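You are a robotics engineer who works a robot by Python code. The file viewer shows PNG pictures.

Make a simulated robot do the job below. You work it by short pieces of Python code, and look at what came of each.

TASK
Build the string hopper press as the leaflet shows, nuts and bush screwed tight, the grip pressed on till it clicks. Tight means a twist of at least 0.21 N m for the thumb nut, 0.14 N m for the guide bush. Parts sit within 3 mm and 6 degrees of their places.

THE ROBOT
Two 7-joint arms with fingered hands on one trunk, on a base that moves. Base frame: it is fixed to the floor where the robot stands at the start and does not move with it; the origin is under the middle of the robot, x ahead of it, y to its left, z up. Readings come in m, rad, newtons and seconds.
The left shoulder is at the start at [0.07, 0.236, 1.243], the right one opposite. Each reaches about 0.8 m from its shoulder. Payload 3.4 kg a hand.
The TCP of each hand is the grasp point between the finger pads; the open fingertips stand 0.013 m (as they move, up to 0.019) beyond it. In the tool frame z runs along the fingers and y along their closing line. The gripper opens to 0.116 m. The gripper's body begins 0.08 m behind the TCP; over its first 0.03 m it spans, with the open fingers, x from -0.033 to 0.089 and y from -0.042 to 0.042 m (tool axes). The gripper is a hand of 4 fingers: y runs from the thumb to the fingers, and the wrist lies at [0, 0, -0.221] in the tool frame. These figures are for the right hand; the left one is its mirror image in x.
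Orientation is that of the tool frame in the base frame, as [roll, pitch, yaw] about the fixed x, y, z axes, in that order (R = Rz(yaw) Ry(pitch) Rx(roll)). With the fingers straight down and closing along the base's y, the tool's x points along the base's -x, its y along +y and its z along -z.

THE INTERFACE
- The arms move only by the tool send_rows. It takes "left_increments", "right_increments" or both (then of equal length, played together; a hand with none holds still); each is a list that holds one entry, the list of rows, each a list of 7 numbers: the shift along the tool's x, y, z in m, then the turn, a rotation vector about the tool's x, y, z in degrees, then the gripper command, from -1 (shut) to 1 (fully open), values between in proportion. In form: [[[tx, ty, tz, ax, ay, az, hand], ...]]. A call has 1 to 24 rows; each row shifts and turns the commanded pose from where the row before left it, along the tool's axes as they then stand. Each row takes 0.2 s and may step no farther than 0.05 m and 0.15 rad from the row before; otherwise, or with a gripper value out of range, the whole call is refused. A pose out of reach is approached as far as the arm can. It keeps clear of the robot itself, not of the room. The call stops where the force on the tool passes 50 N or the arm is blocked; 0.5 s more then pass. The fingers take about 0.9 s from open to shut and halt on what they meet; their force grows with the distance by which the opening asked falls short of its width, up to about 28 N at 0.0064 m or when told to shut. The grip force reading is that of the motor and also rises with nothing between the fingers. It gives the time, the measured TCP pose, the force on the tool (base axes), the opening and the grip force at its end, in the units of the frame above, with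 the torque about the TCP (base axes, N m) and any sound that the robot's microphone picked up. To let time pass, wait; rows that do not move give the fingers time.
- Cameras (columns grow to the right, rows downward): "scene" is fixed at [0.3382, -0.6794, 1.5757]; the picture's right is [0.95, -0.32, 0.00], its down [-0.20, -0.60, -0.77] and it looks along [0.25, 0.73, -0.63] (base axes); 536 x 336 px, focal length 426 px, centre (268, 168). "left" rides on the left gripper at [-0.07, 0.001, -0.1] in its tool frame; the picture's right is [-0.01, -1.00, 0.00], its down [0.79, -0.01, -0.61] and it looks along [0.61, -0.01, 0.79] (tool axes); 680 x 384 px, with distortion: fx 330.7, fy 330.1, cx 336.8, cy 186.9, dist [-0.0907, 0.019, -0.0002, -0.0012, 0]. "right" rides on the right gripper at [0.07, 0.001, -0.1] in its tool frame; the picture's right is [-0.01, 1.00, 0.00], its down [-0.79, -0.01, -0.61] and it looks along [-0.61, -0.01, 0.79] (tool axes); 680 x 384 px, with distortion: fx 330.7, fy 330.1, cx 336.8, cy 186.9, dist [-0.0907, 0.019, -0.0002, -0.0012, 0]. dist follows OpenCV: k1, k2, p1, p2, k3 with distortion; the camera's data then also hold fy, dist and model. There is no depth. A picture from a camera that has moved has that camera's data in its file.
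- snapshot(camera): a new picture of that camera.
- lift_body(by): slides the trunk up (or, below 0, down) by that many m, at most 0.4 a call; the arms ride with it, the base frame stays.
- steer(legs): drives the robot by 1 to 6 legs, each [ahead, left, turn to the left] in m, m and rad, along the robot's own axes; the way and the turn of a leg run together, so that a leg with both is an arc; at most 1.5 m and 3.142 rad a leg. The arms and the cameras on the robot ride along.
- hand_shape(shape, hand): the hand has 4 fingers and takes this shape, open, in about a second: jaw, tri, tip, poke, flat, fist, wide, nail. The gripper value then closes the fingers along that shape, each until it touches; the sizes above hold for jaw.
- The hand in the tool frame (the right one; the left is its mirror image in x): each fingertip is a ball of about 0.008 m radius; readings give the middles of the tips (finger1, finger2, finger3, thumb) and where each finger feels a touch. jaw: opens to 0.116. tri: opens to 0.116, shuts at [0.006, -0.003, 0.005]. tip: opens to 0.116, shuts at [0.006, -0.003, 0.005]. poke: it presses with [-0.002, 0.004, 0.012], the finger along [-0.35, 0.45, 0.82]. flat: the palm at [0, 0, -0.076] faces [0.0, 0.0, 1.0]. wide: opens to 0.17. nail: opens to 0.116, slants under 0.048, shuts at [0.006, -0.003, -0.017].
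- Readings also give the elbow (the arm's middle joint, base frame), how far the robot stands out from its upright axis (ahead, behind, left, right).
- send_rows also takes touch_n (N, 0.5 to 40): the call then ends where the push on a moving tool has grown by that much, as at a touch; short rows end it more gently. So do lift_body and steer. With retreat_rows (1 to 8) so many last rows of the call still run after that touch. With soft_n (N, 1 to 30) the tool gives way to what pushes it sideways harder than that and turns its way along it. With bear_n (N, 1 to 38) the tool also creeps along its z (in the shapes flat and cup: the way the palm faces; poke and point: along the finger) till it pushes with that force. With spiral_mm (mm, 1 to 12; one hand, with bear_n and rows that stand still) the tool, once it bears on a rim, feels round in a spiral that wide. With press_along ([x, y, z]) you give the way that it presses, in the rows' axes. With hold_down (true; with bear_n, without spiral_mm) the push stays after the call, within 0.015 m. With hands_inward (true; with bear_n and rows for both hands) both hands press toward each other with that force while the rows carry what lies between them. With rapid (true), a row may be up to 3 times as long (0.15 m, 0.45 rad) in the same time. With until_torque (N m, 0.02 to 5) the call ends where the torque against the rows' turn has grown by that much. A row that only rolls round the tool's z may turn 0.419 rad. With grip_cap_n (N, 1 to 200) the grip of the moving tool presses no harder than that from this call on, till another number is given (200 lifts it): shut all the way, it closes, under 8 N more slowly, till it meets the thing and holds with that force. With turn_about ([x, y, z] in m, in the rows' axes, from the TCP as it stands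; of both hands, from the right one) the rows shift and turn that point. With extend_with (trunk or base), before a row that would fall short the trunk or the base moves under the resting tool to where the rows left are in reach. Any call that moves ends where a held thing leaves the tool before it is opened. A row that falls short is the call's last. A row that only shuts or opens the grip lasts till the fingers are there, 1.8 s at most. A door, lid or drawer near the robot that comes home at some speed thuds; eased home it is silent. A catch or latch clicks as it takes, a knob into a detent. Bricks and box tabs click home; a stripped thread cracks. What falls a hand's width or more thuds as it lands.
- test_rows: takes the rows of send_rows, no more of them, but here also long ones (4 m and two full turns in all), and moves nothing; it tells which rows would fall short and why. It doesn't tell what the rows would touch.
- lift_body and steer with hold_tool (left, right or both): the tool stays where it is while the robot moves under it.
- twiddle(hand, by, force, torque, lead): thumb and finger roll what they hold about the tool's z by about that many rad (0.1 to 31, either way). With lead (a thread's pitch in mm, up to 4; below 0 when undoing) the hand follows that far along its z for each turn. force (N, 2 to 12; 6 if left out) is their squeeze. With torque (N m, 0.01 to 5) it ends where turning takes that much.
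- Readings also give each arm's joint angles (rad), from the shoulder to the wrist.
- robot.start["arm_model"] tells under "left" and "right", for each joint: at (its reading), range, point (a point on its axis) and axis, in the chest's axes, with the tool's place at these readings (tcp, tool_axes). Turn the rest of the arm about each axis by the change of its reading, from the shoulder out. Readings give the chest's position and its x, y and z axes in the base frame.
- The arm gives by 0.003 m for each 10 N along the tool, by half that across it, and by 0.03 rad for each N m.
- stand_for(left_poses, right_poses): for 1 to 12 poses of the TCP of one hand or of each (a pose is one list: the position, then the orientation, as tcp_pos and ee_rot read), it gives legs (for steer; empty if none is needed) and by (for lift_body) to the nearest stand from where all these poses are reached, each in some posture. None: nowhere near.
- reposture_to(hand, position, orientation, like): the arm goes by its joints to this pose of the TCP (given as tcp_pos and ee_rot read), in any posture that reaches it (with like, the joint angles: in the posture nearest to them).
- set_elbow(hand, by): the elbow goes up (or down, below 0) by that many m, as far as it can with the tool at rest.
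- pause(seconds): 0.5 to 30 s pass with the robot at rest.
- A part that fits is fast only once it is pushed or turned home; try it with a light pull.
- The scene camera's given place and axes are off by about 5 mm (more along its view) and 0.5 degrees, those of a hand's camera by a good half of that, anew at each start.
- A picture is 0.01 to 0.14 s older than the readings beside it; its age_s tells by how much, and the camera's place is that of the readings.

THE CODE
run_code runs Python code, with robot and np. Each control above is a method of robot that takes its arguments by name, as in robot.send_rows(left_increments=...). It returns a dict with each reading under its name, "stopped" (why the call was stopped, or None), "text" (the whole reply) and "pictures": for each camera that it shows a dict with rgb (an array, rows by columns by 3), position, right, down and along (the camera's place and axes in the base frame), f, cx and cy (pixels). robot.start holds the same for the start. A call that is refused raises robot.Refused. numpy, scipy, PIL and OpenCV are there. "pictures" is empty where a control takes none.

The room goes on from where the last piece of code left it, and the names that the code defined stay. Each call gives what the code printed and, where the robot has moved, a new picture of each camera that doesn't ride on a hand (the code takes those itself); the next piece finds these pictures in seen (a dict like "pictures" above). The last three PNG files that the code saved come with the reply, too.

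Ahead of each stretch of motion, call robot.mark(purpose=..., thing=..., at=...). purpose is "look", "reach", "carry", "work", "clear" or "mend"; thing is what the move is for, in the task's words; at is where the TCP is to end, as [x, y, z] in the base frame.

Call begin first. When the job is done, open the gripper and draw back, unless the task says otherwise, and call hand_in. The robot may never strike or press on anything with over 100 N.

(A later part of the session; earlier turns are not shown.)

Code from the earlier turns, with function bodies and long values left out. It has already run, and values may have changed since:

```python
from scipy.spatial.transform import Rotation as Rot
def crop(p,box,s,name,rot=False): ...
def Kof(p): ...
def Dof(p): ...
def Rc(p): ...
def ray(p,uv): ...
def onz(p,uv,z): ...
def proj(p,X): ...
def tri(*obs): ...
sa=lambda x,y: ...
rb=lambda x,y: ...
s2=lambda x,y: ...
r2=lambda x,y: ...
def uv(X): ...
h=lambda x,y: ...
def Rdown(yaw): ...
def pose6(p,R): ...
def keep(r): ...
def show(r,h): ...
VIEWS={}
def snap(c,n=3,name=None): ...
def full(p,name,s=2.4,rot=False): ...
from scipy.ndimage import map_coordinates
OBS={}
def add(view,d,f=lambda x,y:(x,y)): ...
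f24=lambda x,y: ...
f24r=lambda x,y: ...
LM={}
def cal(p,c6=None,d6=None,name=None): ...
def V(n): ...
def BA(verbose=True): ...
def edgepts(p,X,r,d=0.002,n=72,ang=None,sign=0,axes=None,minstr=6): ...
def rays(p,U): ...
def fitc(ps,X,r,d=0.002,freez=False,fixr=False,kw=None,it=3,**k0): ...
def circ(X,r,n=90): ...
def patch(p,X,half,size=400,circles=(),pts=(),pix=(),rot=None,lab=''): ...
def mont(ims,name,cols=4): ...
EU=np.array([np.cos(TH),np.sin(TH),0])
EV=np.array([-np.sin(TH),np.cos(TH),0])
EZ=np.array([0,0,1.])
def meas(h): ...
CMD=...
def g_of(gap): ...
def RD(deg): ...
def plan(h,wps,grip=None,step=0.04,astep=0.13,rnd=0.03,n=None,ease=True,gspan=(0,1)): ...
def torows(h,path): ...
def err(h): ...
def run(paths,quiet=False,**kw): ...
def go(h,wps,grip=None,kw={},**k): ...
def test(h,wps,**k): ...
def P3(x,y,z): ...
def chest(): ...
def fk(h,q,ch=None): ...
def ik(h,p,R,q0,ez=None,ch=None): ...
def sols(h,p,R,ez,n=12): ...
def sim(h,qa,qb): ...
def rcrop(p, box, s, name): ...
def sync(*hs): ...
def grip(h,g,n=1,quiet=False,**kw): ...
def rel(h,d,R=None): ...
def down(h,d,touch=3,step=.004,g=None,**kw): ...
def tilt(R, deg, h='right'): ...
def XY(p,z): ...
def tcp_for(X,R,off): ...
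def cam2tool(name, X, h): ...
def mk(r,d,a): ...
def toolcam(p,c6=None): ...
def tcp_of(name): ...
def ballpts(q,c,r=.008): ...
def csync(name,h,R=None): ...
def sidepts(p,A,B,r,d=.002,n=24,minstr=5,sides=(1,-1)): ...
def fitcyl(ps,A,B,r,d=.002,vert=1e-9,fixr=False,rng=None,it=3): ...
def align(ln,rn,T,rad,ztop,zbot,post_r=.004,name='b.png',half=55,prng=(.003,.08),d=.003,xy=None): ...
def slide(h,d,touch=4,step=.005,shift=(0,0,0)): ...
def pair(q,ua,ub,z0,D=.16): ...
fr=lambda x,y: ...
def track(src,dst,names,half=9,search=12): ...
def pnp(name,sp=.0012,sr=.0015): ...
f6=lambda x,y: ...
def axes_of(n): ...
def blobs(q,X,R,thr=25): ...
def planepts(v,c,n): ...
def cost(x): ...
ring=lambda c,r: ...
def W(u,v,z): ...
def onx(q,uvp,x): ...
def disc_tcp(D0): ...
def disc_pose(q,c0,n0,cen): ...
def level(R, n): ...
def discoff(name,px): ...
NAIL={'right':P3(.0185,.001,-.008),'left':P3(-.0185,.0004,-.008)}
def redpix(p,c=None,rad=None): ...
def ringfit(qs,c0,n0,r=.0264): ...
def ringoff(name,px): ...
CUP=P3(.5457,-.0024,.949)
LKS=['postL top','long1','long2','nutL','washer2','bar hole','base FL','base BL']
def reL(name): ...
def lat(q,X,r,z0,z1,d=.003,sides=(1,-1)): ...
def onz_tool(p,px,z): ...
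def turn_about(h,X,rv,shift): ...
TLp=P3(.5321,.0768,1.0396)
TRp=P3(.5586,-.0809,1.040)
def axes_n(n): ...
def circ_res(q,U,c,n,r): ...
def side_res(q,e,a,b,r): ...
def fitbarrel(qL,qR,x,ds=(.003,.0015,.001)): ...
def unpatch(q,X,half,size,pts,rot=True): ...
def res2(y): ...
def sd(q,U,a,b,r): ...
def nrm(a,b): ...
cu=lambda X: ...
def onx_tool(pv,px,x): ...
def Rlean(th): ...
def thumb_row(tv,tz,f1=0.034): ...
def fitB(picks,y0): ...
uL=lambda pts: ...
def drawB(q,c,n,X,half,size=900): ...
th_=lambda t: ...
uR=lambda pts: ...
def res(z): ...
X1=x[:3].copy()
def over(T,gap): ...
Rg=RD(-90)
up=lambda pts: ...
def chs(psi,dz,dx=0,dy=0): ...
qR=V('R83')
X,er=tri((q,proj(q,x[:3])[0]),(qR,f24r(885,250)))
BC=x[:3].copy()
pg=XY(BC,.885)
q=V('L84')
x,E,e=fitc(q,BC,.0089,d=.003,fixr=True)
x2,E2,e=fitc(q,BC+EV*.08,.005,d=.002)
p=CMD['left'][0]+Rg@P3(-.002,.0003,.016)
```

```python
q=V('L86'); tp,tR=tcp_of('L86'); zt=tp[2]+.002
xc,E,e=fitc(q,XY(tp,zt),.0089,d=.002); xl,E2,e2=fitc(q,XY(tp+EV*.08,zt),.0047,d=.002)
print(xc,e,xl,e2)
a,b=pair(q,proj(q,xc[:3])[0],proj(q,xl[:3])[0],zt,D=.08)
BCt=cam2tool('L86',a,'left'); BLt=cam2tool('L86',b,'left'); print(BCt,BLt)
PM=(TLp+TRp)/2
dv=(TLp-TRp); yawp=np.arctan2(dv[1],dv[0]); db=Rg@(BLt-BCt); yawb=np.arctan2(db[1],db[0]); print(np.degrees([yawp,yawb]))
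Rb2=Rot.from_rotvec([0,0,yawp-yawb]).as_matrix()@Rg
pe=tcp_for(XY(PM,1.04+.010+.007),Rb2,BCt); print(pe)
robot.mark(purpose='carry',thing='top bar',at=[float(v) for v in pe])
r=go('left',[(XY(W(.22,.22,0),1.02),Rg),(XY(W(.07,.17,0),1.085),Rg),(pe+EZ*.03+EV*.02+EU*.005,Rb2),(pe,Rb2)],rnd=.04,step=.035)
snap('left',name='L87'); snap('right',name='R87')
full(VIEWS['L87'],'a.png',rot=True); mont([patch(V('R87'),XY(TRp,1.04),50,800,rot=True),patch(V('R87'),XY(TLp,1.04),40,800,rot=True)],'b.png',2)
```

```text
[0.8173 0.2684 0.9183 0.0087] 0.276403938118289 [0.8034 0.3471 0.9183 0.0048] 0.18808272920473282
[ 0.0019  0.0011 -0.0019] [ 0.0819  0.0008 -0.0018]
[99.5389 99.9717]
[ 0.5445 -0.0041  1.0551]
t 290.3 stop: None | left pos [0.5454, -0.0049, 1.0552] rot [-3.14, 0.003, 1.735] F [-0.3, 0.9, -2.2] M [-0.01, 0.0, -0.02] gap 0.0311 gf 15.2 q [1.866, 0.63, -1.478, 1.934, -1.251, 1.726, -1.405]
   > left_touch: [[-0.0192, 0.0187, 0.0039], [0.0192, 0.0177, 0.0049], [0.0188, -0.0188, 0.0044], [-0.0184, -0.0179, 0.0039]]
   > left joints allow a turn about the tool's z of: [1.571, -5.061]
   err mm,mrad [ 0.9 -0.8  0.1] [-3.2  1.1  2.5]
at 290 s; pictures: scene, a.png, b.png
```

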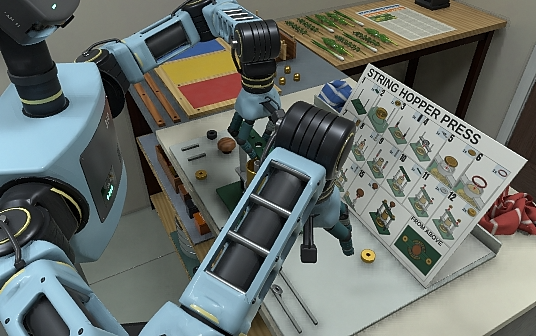

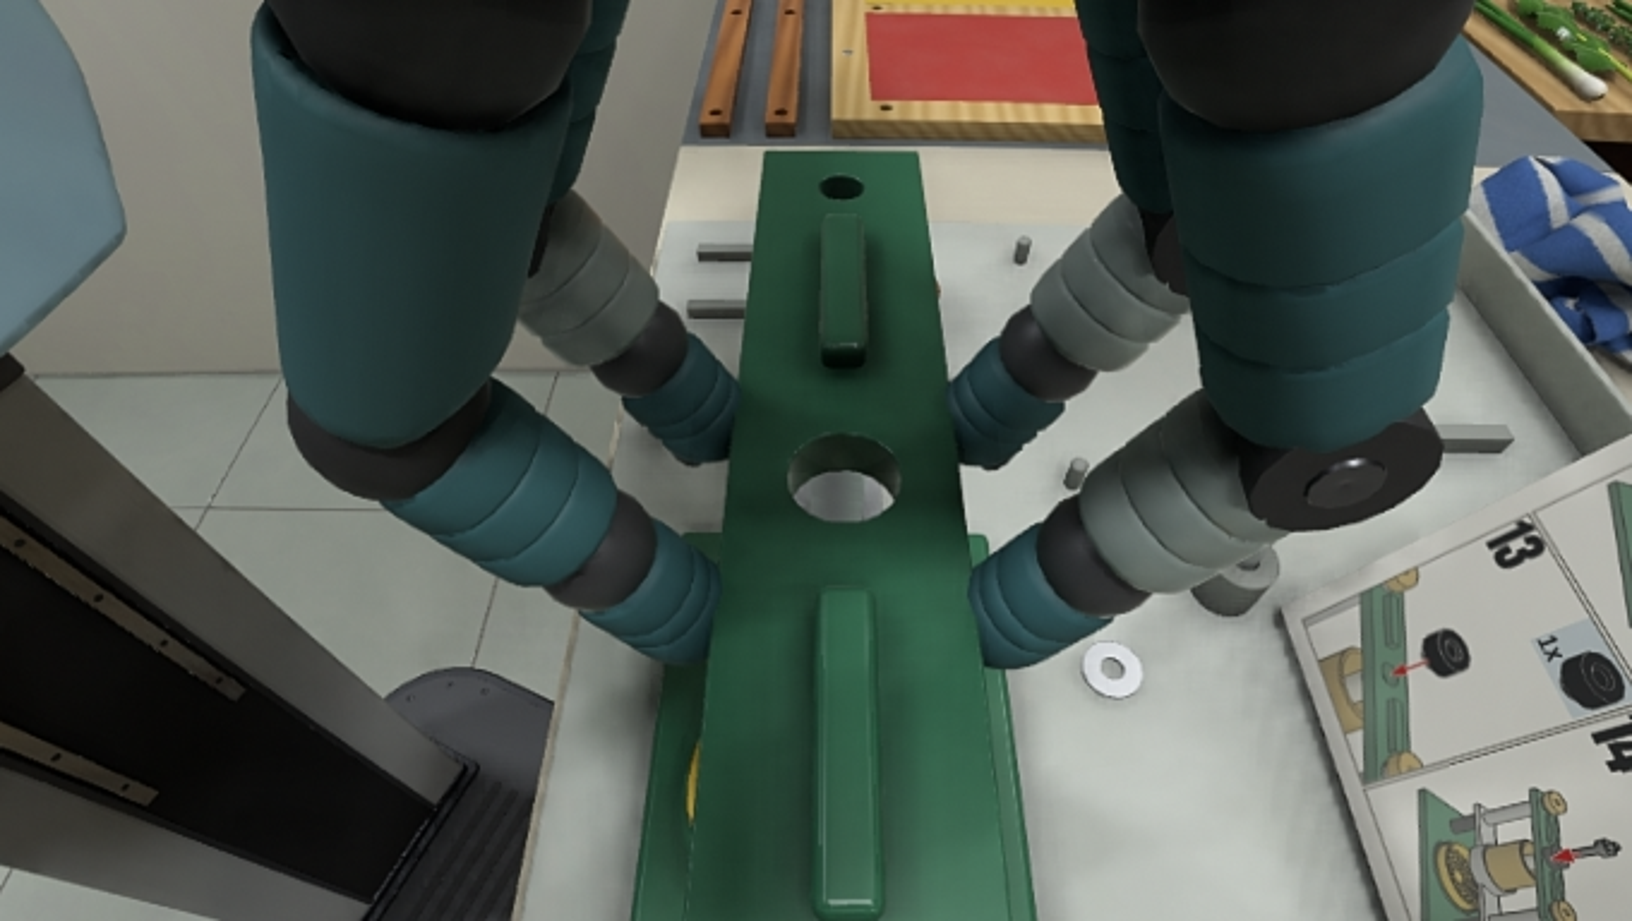

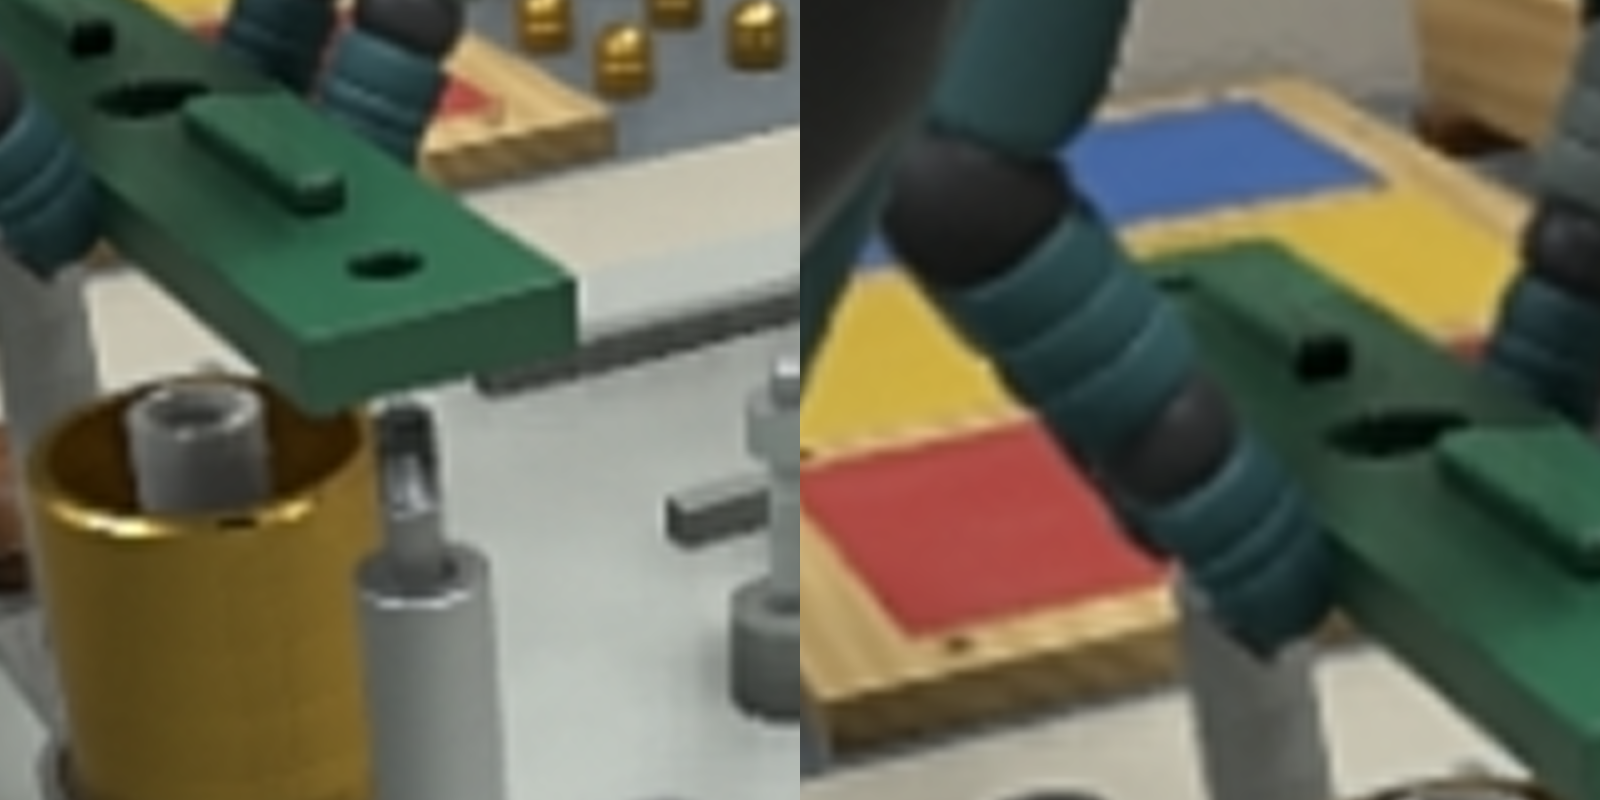

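```python
for k in ['base BL','base BR','base FL','base FR','washer2','washer1','nutR','nutL','bush','blk1','blk2']: print(k,cu(LM[k]),[v for v,kk in OBS if kk==k][-6:])
print(LKS)
q=V('L87'); qR=V('R87')
ims=[patch(q,LM[k],18,400,rot=True,pts=[LM[k]],lab=k) for k in ('base BL','base FL','washer2')]+[patch(q,XY(X1,.876),18,400,rot=True,pts=[XY(X1,.876)]),]
ims+=[patch(qR,LM[k],18,400,rot=True,pts=[LM[k]],lab=k) for k in ('base FL','base FR','base BR','washer2')]
mont(ims,'a.png',4)
```

```text
base BL [0.0638 0.1084 0.8753] ['L68', 'L69', 'L70', 'L71', 'L73', 'L74']
base BR [ 0.0623 -0.1085  0.8738] ['L1', 'R7', 'L2', 'R8', 'R17', 'R18']
base FL [-0.0623  0.1085  0.8747] ['L68', 'L69', 'L70', 'L71', 'L73', 'L74']
base FR [-0.0632 -0.1087  0.8753] ['R0', 'R1', 'R7', 'R8', 'R17', 'R18']
washer2 [0.109  0.0528 0.8652] ['L68', 'L69', 'L70', 'L71', 'L73', 'L74']
washer1 [-0.0737 -0.2079  0.8725] ['R8', 'L15', 'L17', 'R17', 'R18', 'L12']
nutR [ 0.1326 -0.23    0.8782] ['R7', 'R8', 'R17', 'R18', 'R42', 'R49']
nutL [-0.0735  0.1796  0.8782] ['L68', 'L69', 'L70', 'L71', 'L73', 'L74']
bush [0.0185 0.3251 0.8837] ['L5', 'R8', 'L9', 'L15', 'R17', 'R49']
blk1 [0.1111 0.3099 0.9119] ['R0', 'L1', 'R7', 'L2', 'L3', 'L4']
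blk2 [0.1107 0.1999 0.9118] ['S0', 'R1', 'L1', 'L2', 'L9', 'L10']
['postL top', 'long1', 'long2', 'nutL', 'washer2', 'bar hole', 'base FL', 'base BL']
at 290 s; pictures: a.png
```

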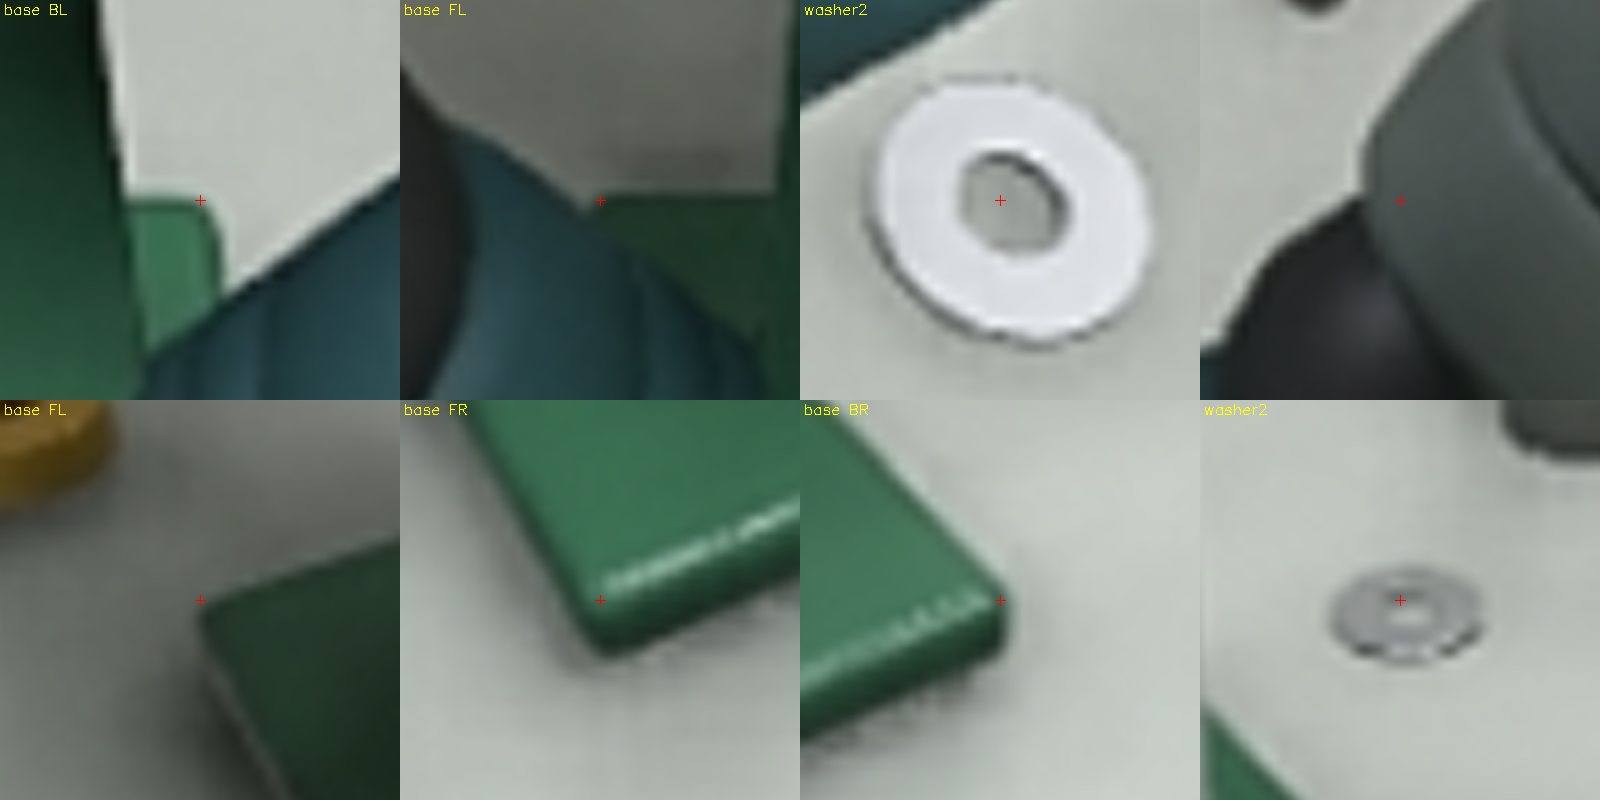

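```python
def linepts(q,A,B,nn,d=.003,n=20,minstr=5):
    out=[]; tt=np.linspace(-d,d,41)
    from scipy.ndimage import gaussian_filter1d as gf
    for t in np.linspace(0,1,n):
        U=proj(q,A+(B-A)*t+nn*tt[:,None]); I=np.stack([map_coordinates(q['acc'][...,c],[U[:,1],U[:,0]],order=1,mode='nearest') for c in range(3)],-1)
        ds=np.linalg.norm(U[-1]-U[0])/40; g=np.linalg.norm(gf(I,max(.5/ds,.8),axis=0,order=1,mode='nearest'),axis=1)/ds; j=np.argmax(g)
        if 0<j<40 and g[j]>minstr:
            y0,y1,y2=g[j-1:j+2]; out.append(U[j]+.5*(y0-y2)/(y0-2*y1+y2-1e-9)*(U[j+1]-U[j-1])/2)
    return np.array(out)
Wp=lambda u,v,z:XY(PM,z)+EU*u+EV*v
pu=lambda X:np.array([(X-PM)@EU,(X-PM)@EV,X[2]])
allp=[]
for nm,A,B,nn in (('far edge',Wp(.065,.03,.8745),Wp(.065,-.07,.8745),EU),('near edge',Wp(-.065,.03,.8745),Wp(-.065,-.07,.8745),EU),('L end a',Wp(.056,.11,.875),Wp(.061,.11,.875),EV),('L end b',Wp(-.05,.11,.875),Wp(-.06,.11,.875),EV)):
    U=linepts(q,A,B,nn,n=12); allp.append(U); Pp=np.array([pu(onz(q,u_,A[2])) for u_ in U]); print(nm,(Pp[[0,len(Pp)//2,-1],:2]*1000).round(1).tolist())
tp,tR=tcp_of('L87'); zt=tp[2]+.0019
xc,E,e=fitc(q,XY(PM,zt),.0088,d=.002); xl,E2,e2=fitc(q,XY(TLp,zt),.0047,d=.002)
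a,b=pair(q,proj(q,xc[:3])[0],proj(q,xl[:3])[0],zt,D=.08)
print('bar centre',(pu(a)*1000).round(1),'L',(pu(b)*1000).round(1),'R',(pu(2*a-b)*1000).round(1),'posts',(pu(TLp)*1000).round(1))
xw,Ew,e=fitc(q,LM['washer2'],.011,d=.002); print('washer shift',((xw[:3]-LM['washer2'])@np.c_[EU,EV]*1000).round(1),xw[3])
# right view
print('R view: postR',lat(qR,TRp,.004,1.021,1.034),'spacerL',lat(qR,TLp,.009,.99,1.005))
hr=unpatch(qR,XY(TRp,1.04),50,800,[(385,264),(155,99),(301,343),(576,279)])
for u_,nm,pos in zip(hr,('R hole','centre','corner near','corner far'),(TRp,PM,TRp-EV*.015-EU*.018,TRp-EV*.015+EU*.018)):
    o,d=ray(qR,u_); t=((pos-o)@EV)/(d@EV); print(nm,'in its v plane',(pu(o+d*t)*1000).round(1))
mont([patch(q,(340,150),200,1000,rot=True,pix=np.vstack(allp+[E[0],E2[0],Ew[0]]))],'a.png',1)
```

```text
far edge [[65.5, 30.0], [65.1, -24.5], [66.4, -70.0]]
near edge [[-63.7, 30.0], [-64.3, -24.5], [-64.4, -70.0]]
L end a [[56.0, 111.5], [58.7, 108.5], [61.0, 108.5]]
L end b [[-50.0, 108.8], [-55.5, 108.7], [-60.0, 108.7]]
bar centre [  -0.3    0.8 1056.4] L [   0.1   80.8 1056.4] R [  -0.7  -79.1 1056.4] posts [   0.2   80.  1039.6]
washer shift [ 0.9 -0.6] 0.011537154119192356
R view: postR (np.float64(-0.16), np.float64(3.93), array([-0.97,  0.24,  0.  ])) spacerL (np.float64(-0.7), np.float64(8.8), array([-0.99,  0.11,  0.  ]))
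R hole in its v plane [  -0.7  -80.  1058. ]
centre in its v plane [   0.5   -0.  1056.6]
corner near in its v plane [ -18.5  -95.  1057.2]
corner far in its v plane [  17.5  -95.  1057. ]
at 290 s; pictures: a.png
```

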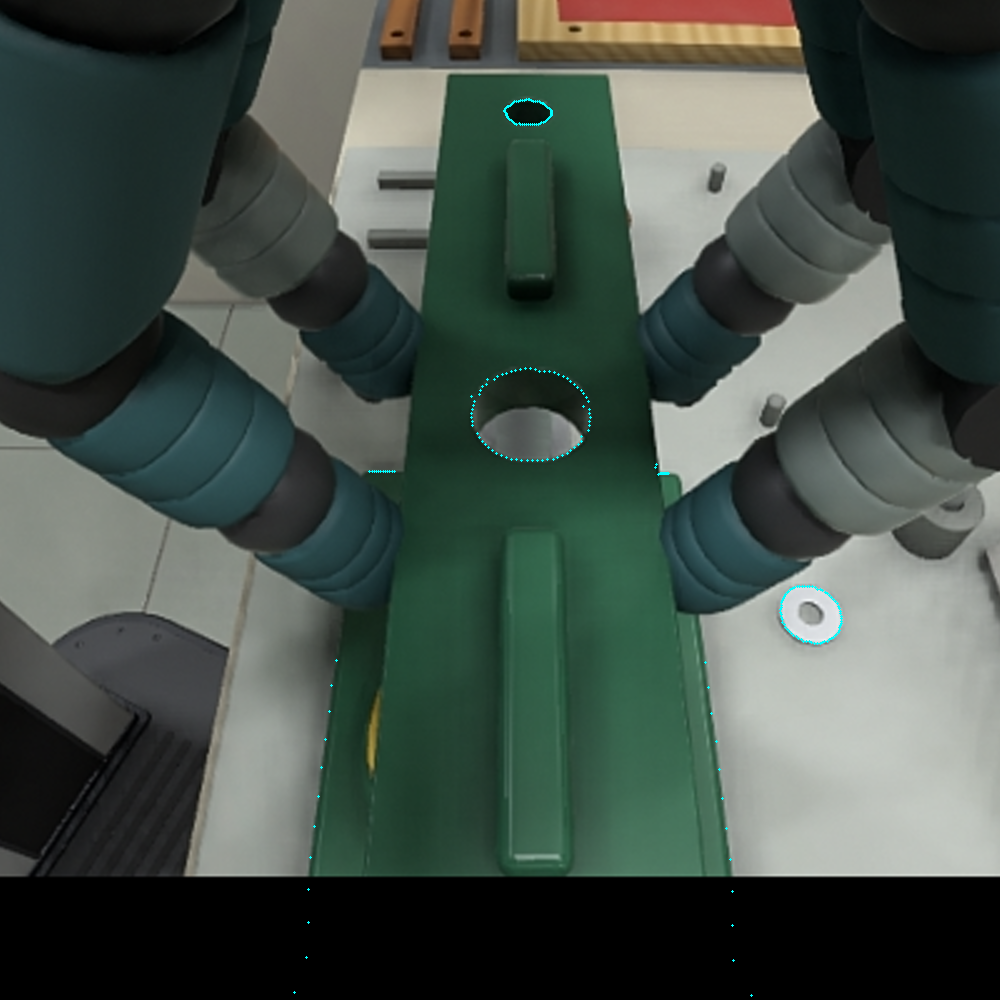

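```python
p=CMD['left'][0]+EU*.0009-EV*.0013; Rb3=Rot.from_rotvec([0,0,np.radians(.2)]).as_matrix()@CMD['left'][1]
robot.mark(purpose='carry',thing='top bar',at=[float(v) for v in p-EZ*.03])
rows=[(p-EZ*d,Rb3,-1) for d in (.001,.003,.005,.007,.009,.012,.015,.019,.023,.027,.030,.032,.034)]
r=run({'left':rows},touch_n=5); CMD['left']=(CMD['left'][0],Rb3)
snap('left',name='L88'); snap('right',name='R88')
mont([patch(V('L88'),XY(TLp,1.03),60,800,rot=True),patch(V('R88'),XY(TRp,1.03),50,800,rot=True)],'b.png',2)
```

```text
t 292.9 stop: stopped in row 11 (left hand): the force on the tool changed by as much as was asked; the commanded pose now lies on the row's line, as far along as the tool got | left pos [0.5447, -0.0051, 1.0355] rot [-3.141, 0.001, 1.733] F [-0.4, 1.6, -0.7] M [0.01, 0.0, -0.08] gap 0.0307 gf 15.2 q [1.829, 0.634, -1.499, 1.958, -1.293, 1.695, -1.396]
   > left_touch: [[-0.0187, 0.0176, 0.0045], [0.0194, 0.0181, 0.0036], [0.019, -0.0176, 0.0043], [-0.0185, -0.0181, 0.0047]]
   > left joints allow a turn about the tool's z of: [1.571, -4.887]
   > stopped in row 11 (left hand): the force on the tool changed by as much as was asked; the commanded pose now lies on the row's line, as far along as the tool got
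   err mm,mrad [-0.9  0.1 14.4] [-1.1  0.4 -3. ]
at 293 s; pictures: scene, b.png
```

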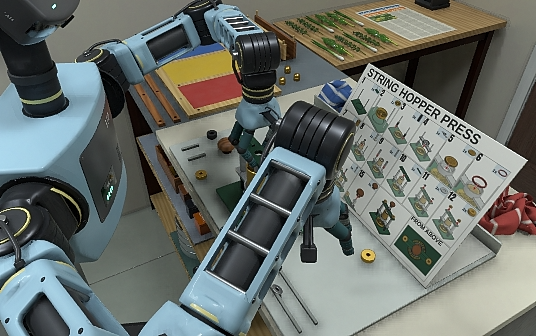

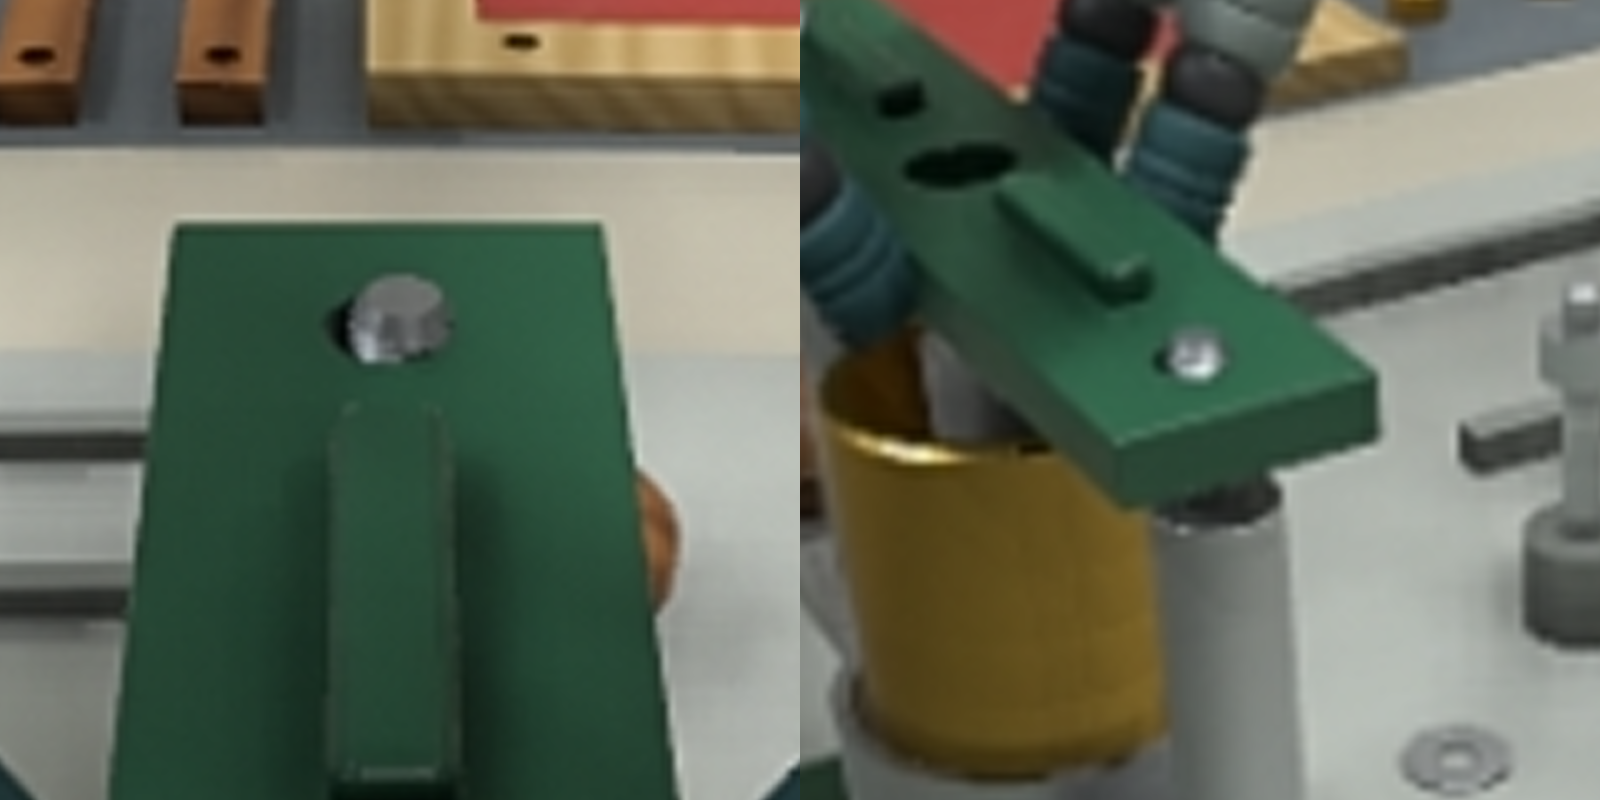

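```python
p=CMD['left'][0]+EU*.0008+EV*.0004
rows=[(p-EZ*d,Rb3,-1) for d in (.0,.002,.004,.006,.008,.010,.0115,.013)]
r=run({'left':rows},touch_n=6); CMD['left']=(CMD['left'][0],Rb3)
snap('left',name='L89'); snap('right',name='R89')
mont([patch(V('L89'),XY(TLp,1.03),60,800,rot=True),patch(V('R89'),XY(TRp,1.03),50,800,rot=True)],'b.png',2)
```

```text
t 294.4 stop: stopped in row 4 (left hand): the force on the tool changed by as much as was asked; the commanded pose now lies on the row's line, as far along as the tool got | left pos [0.5456, -0.0058, 1.0354] rot [-3.141, 0.001, 1.733] F [-0.3, -0.2, -0.1] M [-0.01, -0.02, 0.02] gap 0.0308 gf 15.3 q [1.826, 0.639, -1.499, 1.958, -1.295, 1.695, -1.401]
   > left_touch: [[-0.0195, 0.0178, 0.0041], [0.0192, 0.0178, 0.0041], [0.0187, -0.0181, 0.0046], [-0.0184, -0.018, 0.0049]]
   > left joints allow a turn about the tool's z of: [1.571, -4.887]
   > stopped in row 4 (left hand): the force on the tool changed by as much as was asked; the commanded pose now lies on the row's line, as far along as the tool got
   err mm,mrad [ 0.2 -1.2 12.9] [-1.1  0.4 -3. ]
at 294 s; pictures: scene, b.png
```

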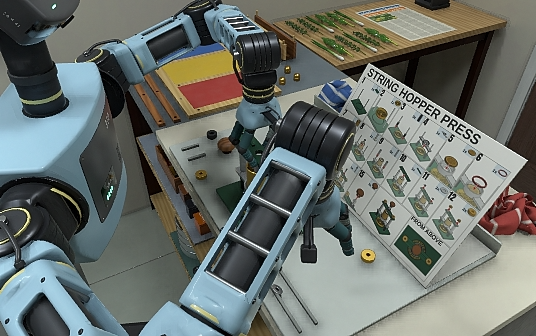

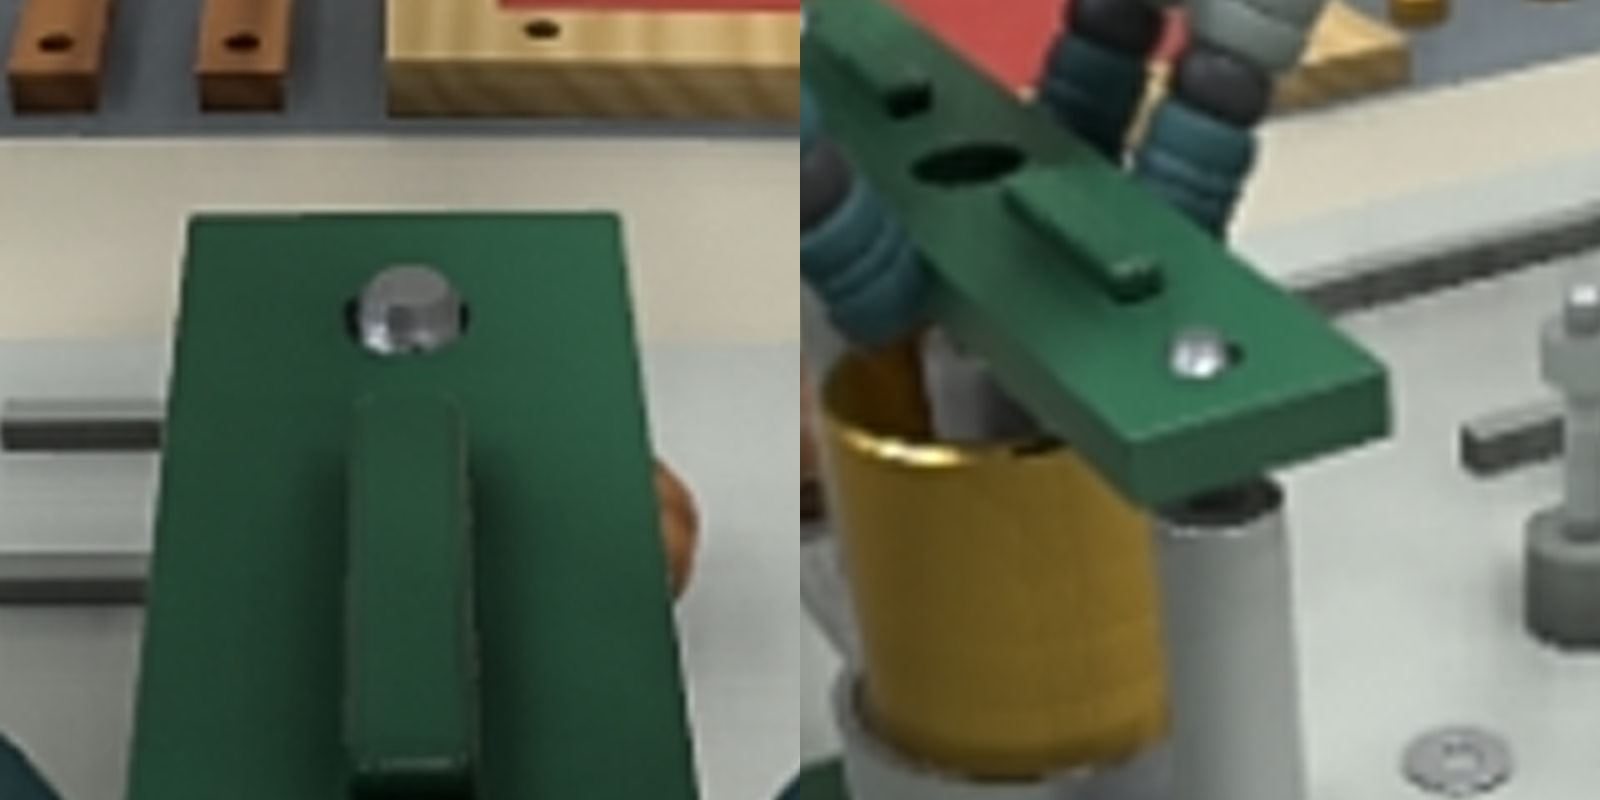

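```python
def holes(ln,rn):
    q=V(ln); qR=V(rn); tp,tR=tcp_of(ln); zt=tp[2]+.0019; print('bar top',zt)
    mont([patch(q,XY(TLp,1.038),16,800,rot=True),patch(qR,XY(TRp,1.038),14,800,rot=True)],'b.png',2)
    return q,qR,zt
q,qR,zt=holes('L89','R89')
```

```text
bar top 1.0385259402361695
at 294 s; pictures: b.png
```

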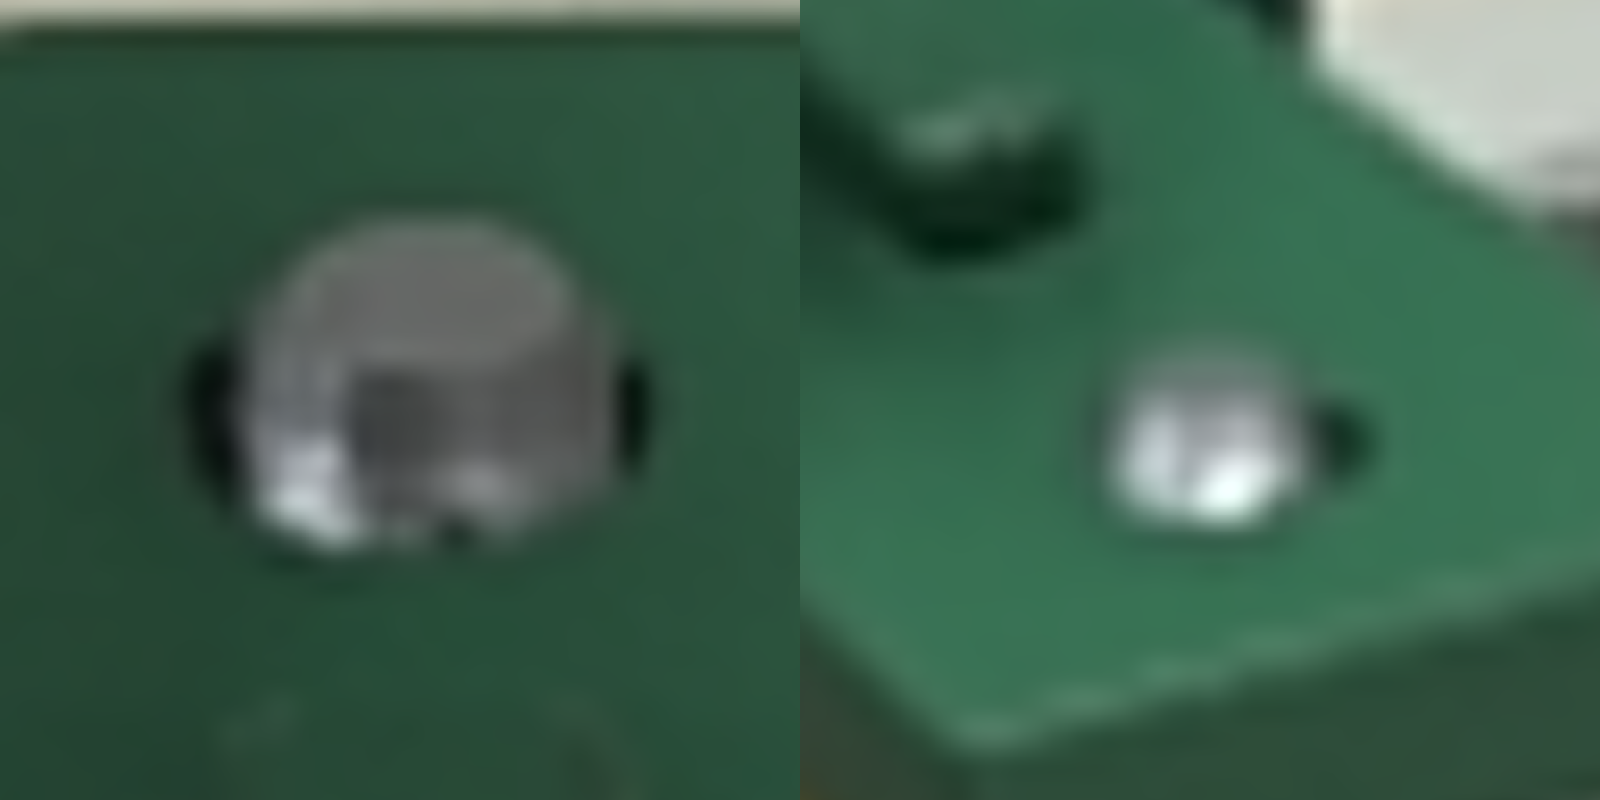

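```python
p=CMD['left'][0]-EU*.0005-EV*.0011; Rb3=Rot.from_rotvec([0,0,np.radians(-.45)]).as_matrix()@Rb3
rows=[(p-EZ*d,Rb3,-1) for d in (-.001,-.0005,.001,.003,.005,.007,.009,.011,.013)]
r=run({'left':rows},touch_n=6); CMD['left']=(CMD['left'][0],Rb3)
snap('left',name='L90'); snap('right',name='R90')
mont([patch(V('L90'),XY(TLp,1.03),40,800,rot=True),patch(V('R90'),XY(TRp,1.03),35,800,rot=True)],'b.png',2)
```

```text
t 295.9 stop: stopped in row 5 (left hand): the force on the tool changed by as much as was asked; the commanded pose now lies on the row's line, as far along as the tool got | left pos [0.5451, -0.0062, 1.0354] rot [-3.139, 0.002, 1.726] F [0.3, 3.8, 0.4] M [0.04, 0.01, 0.03] gap 0.0307 gf 15.0 q [1.826, 0.632, -1.497, 1.955, -1.295, 1.696, -1.405]
   > left_touch: [[-0.0188, 0.0182, 0.0039], [0.0193, 0.0179, 0.0045], [0.0191, -0.0179, 0.0031], [-0.0185, -0.0192, 0.0054]]
   > left joints allow a turn about the tool's z of: [1.571, -4.887]
   > stopped in row 5 (left hand): the force on the tool changed by as much as was asked; the commanded pose now lies on the row's line, as far along as the tool got
   err mm,mrad [-0.2  0.8 13. ] [-2.4  2.2 -2.2]
at 296 s; pictures: scene, b.png
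```

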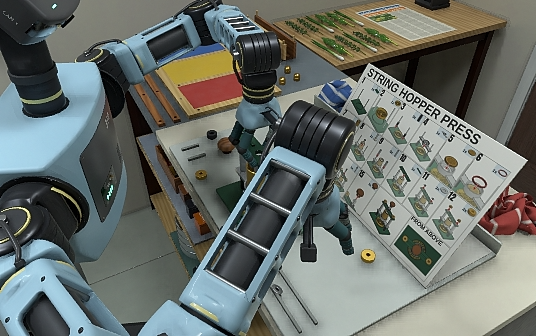

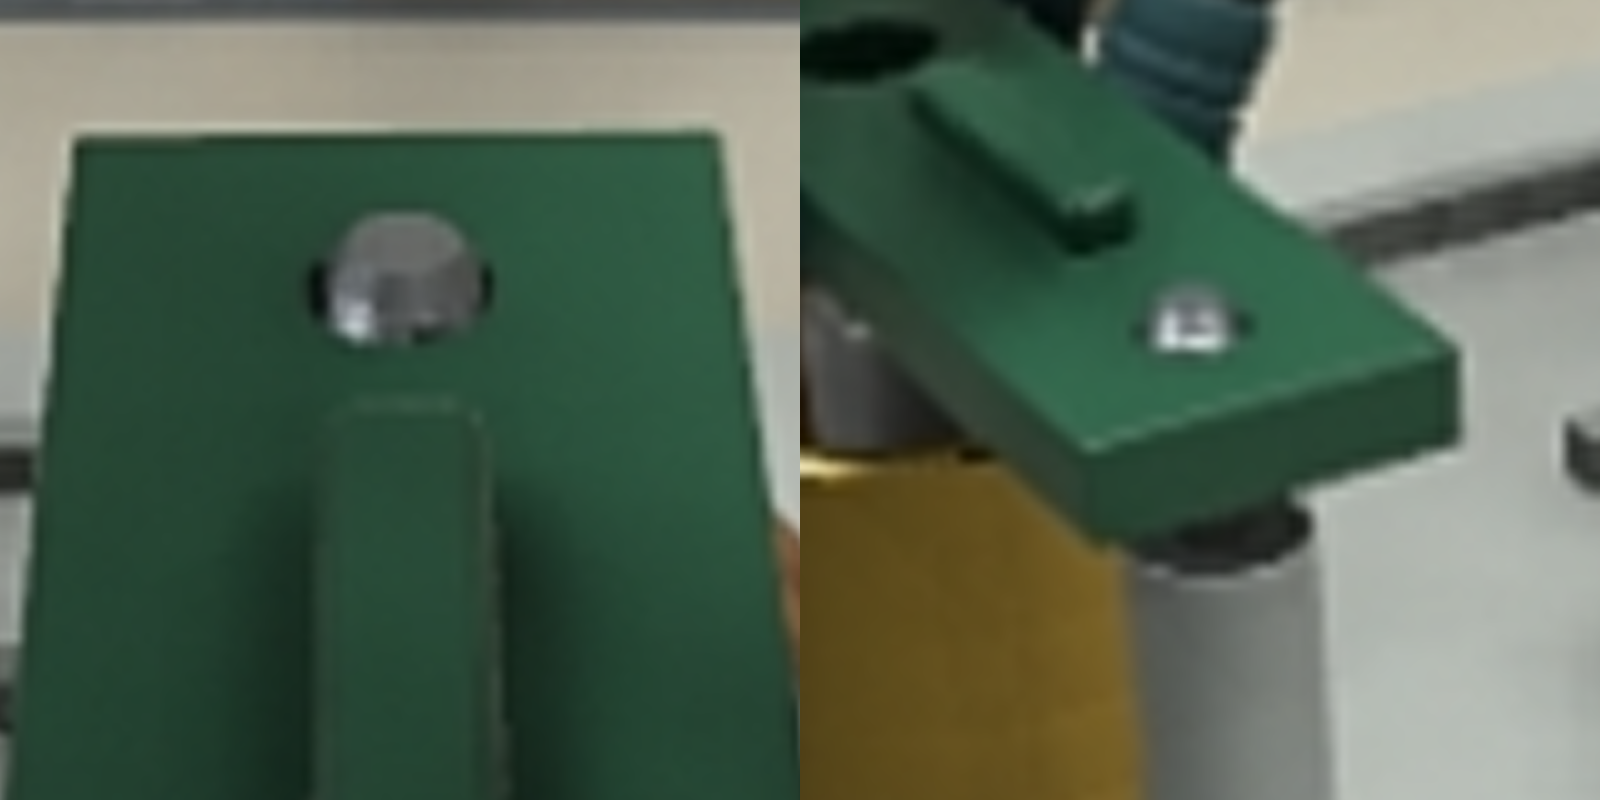

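```python
p=CMD['left'][0]+EV*.0019+EU*.0001
rows=[(p-EZ*d,Rb3,-1) for d in (-.001,-.0005,.001,.003,.005,.007,.009,.011,.013)]
r=run({'left':rows},touch_n=7); CMD['left']=(CMD['left'][0],Rb3)
snap('left',name='L91'); snap('right',name='R91')
mont([patch(V('L91'),XY(TLp,1.03),40,800,rot=True),patch(V('R91'),XY(TRp,1.03),35,800,rot=True)],'b.png',2)
```

```text
t 298.0 stop: None | left pos [0.5459, -0.0043, 1.024] rot [-3.141, 0.001, 1.725] F [-0.4, 0.6, 4.9] M [0.01, 0.02, -0.03] gap 0.0307 gf 15.2 q [1.805, 0.644, -1.508, 1.976, -1.319, 1.679, -1.405]
   > left_touch: [[-0.0194, 0.019, 0.004], [0.0184, 0.0187, 0.0041], [0.0191, -0.0183, 0.0041], [-0.0184, -0.0177, 0.0046]]
   > left joints allow a turn about the tool's z of: [1.571, -4.887]
   err mm,mrad [1.  0.  1.6] [-1.1  0.4 -3.2]
at 298 s; pictures: scene, b.png
```

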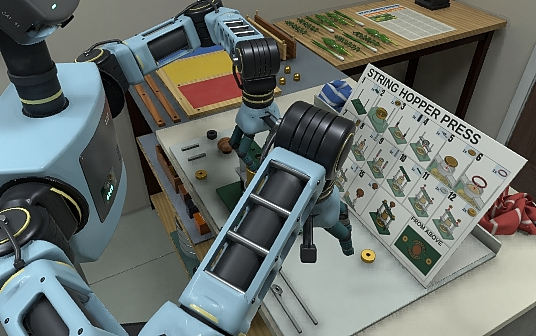

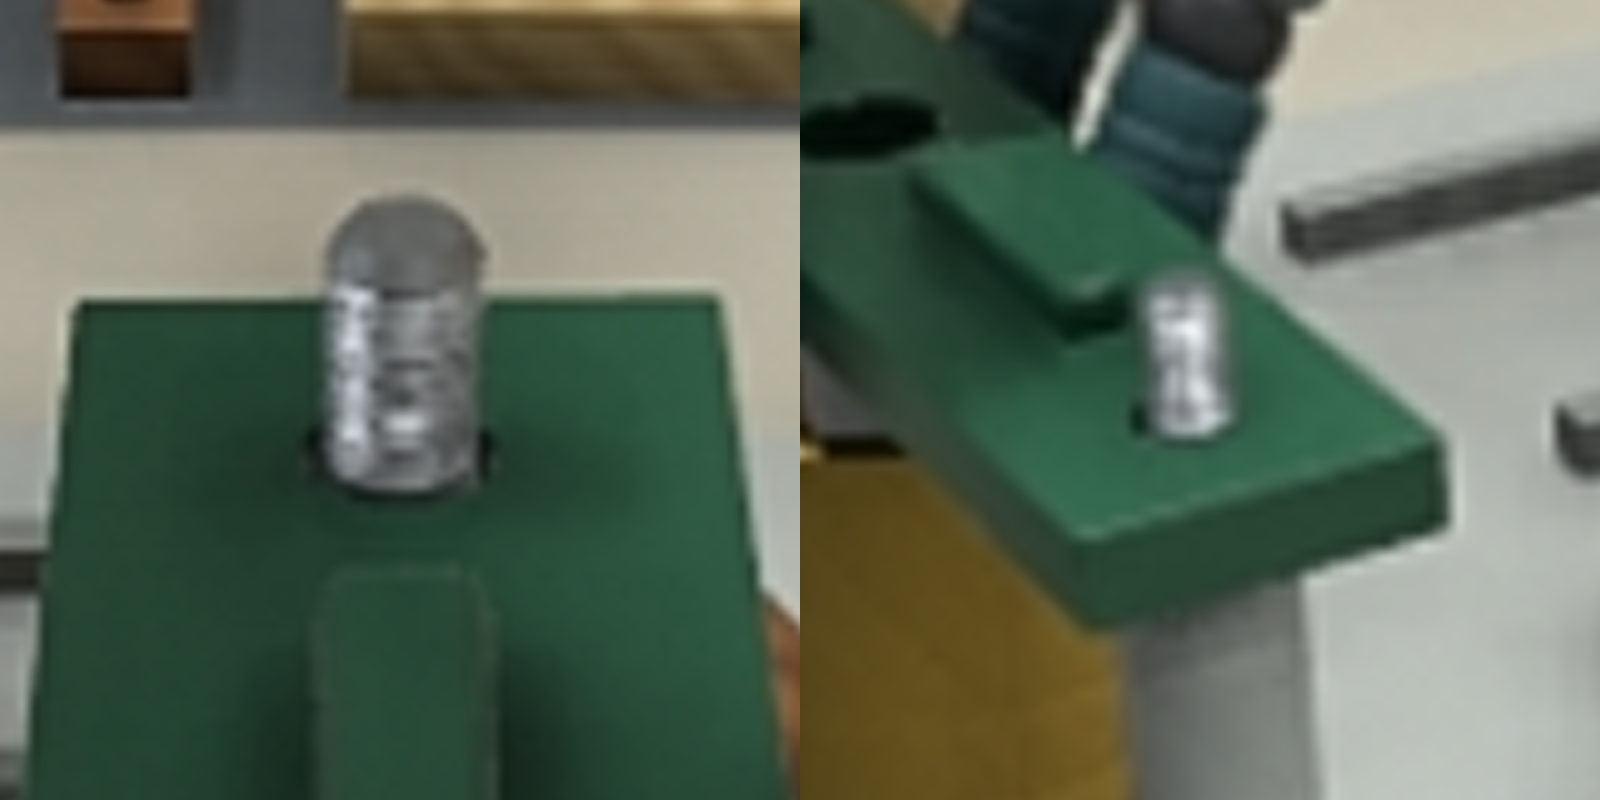

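```python
print(NAIL)
for n_ in ('R35','R36','R37','R38'): print(n_,tcp_of(n_)[0].round(4),Rot.from_matrix(tcp_of(n_)[1]).as_euler('xyz').round(2))
full(VIEWS['R36'],'a.png',rot=True)
X0=P3(.695,.115,.91)
mont([patch(V(n_),X0,h_,600,rot=True,lab=n_) for n_,h_ in (('L74',38),('R83',32),('R67',45))]+[patch(V('L36'),tcp_of('R36')[0],50,600,rot=True),patch(V('L37'),tcp_of('R37')[0],50,600,rot=True),patch(V('L91'),X0,60,600,rot=True)],'b.png',3)
```

```text
{'right': array([ 0.0185,  0.001 , -0.008 ]), 'left': array([-0.0185,  0.0004, -0.008 ])}
R35 [ 0.654  -0.0373  0.8611] [ 3.14 -0.   -1.4 ]
R36 [ 0.652  -0.0365  0.8538] [-3.14 -0.   -1.4 ]
R37 [ 0.6517 -0.0377  0.8796] [-3.14 -0.   -1.4 ]
R38 [0.5183 0.0131 0.9761] [-3.14 -0.   -1.4 ]
at 298 s; pictures: a.png, b.png
```

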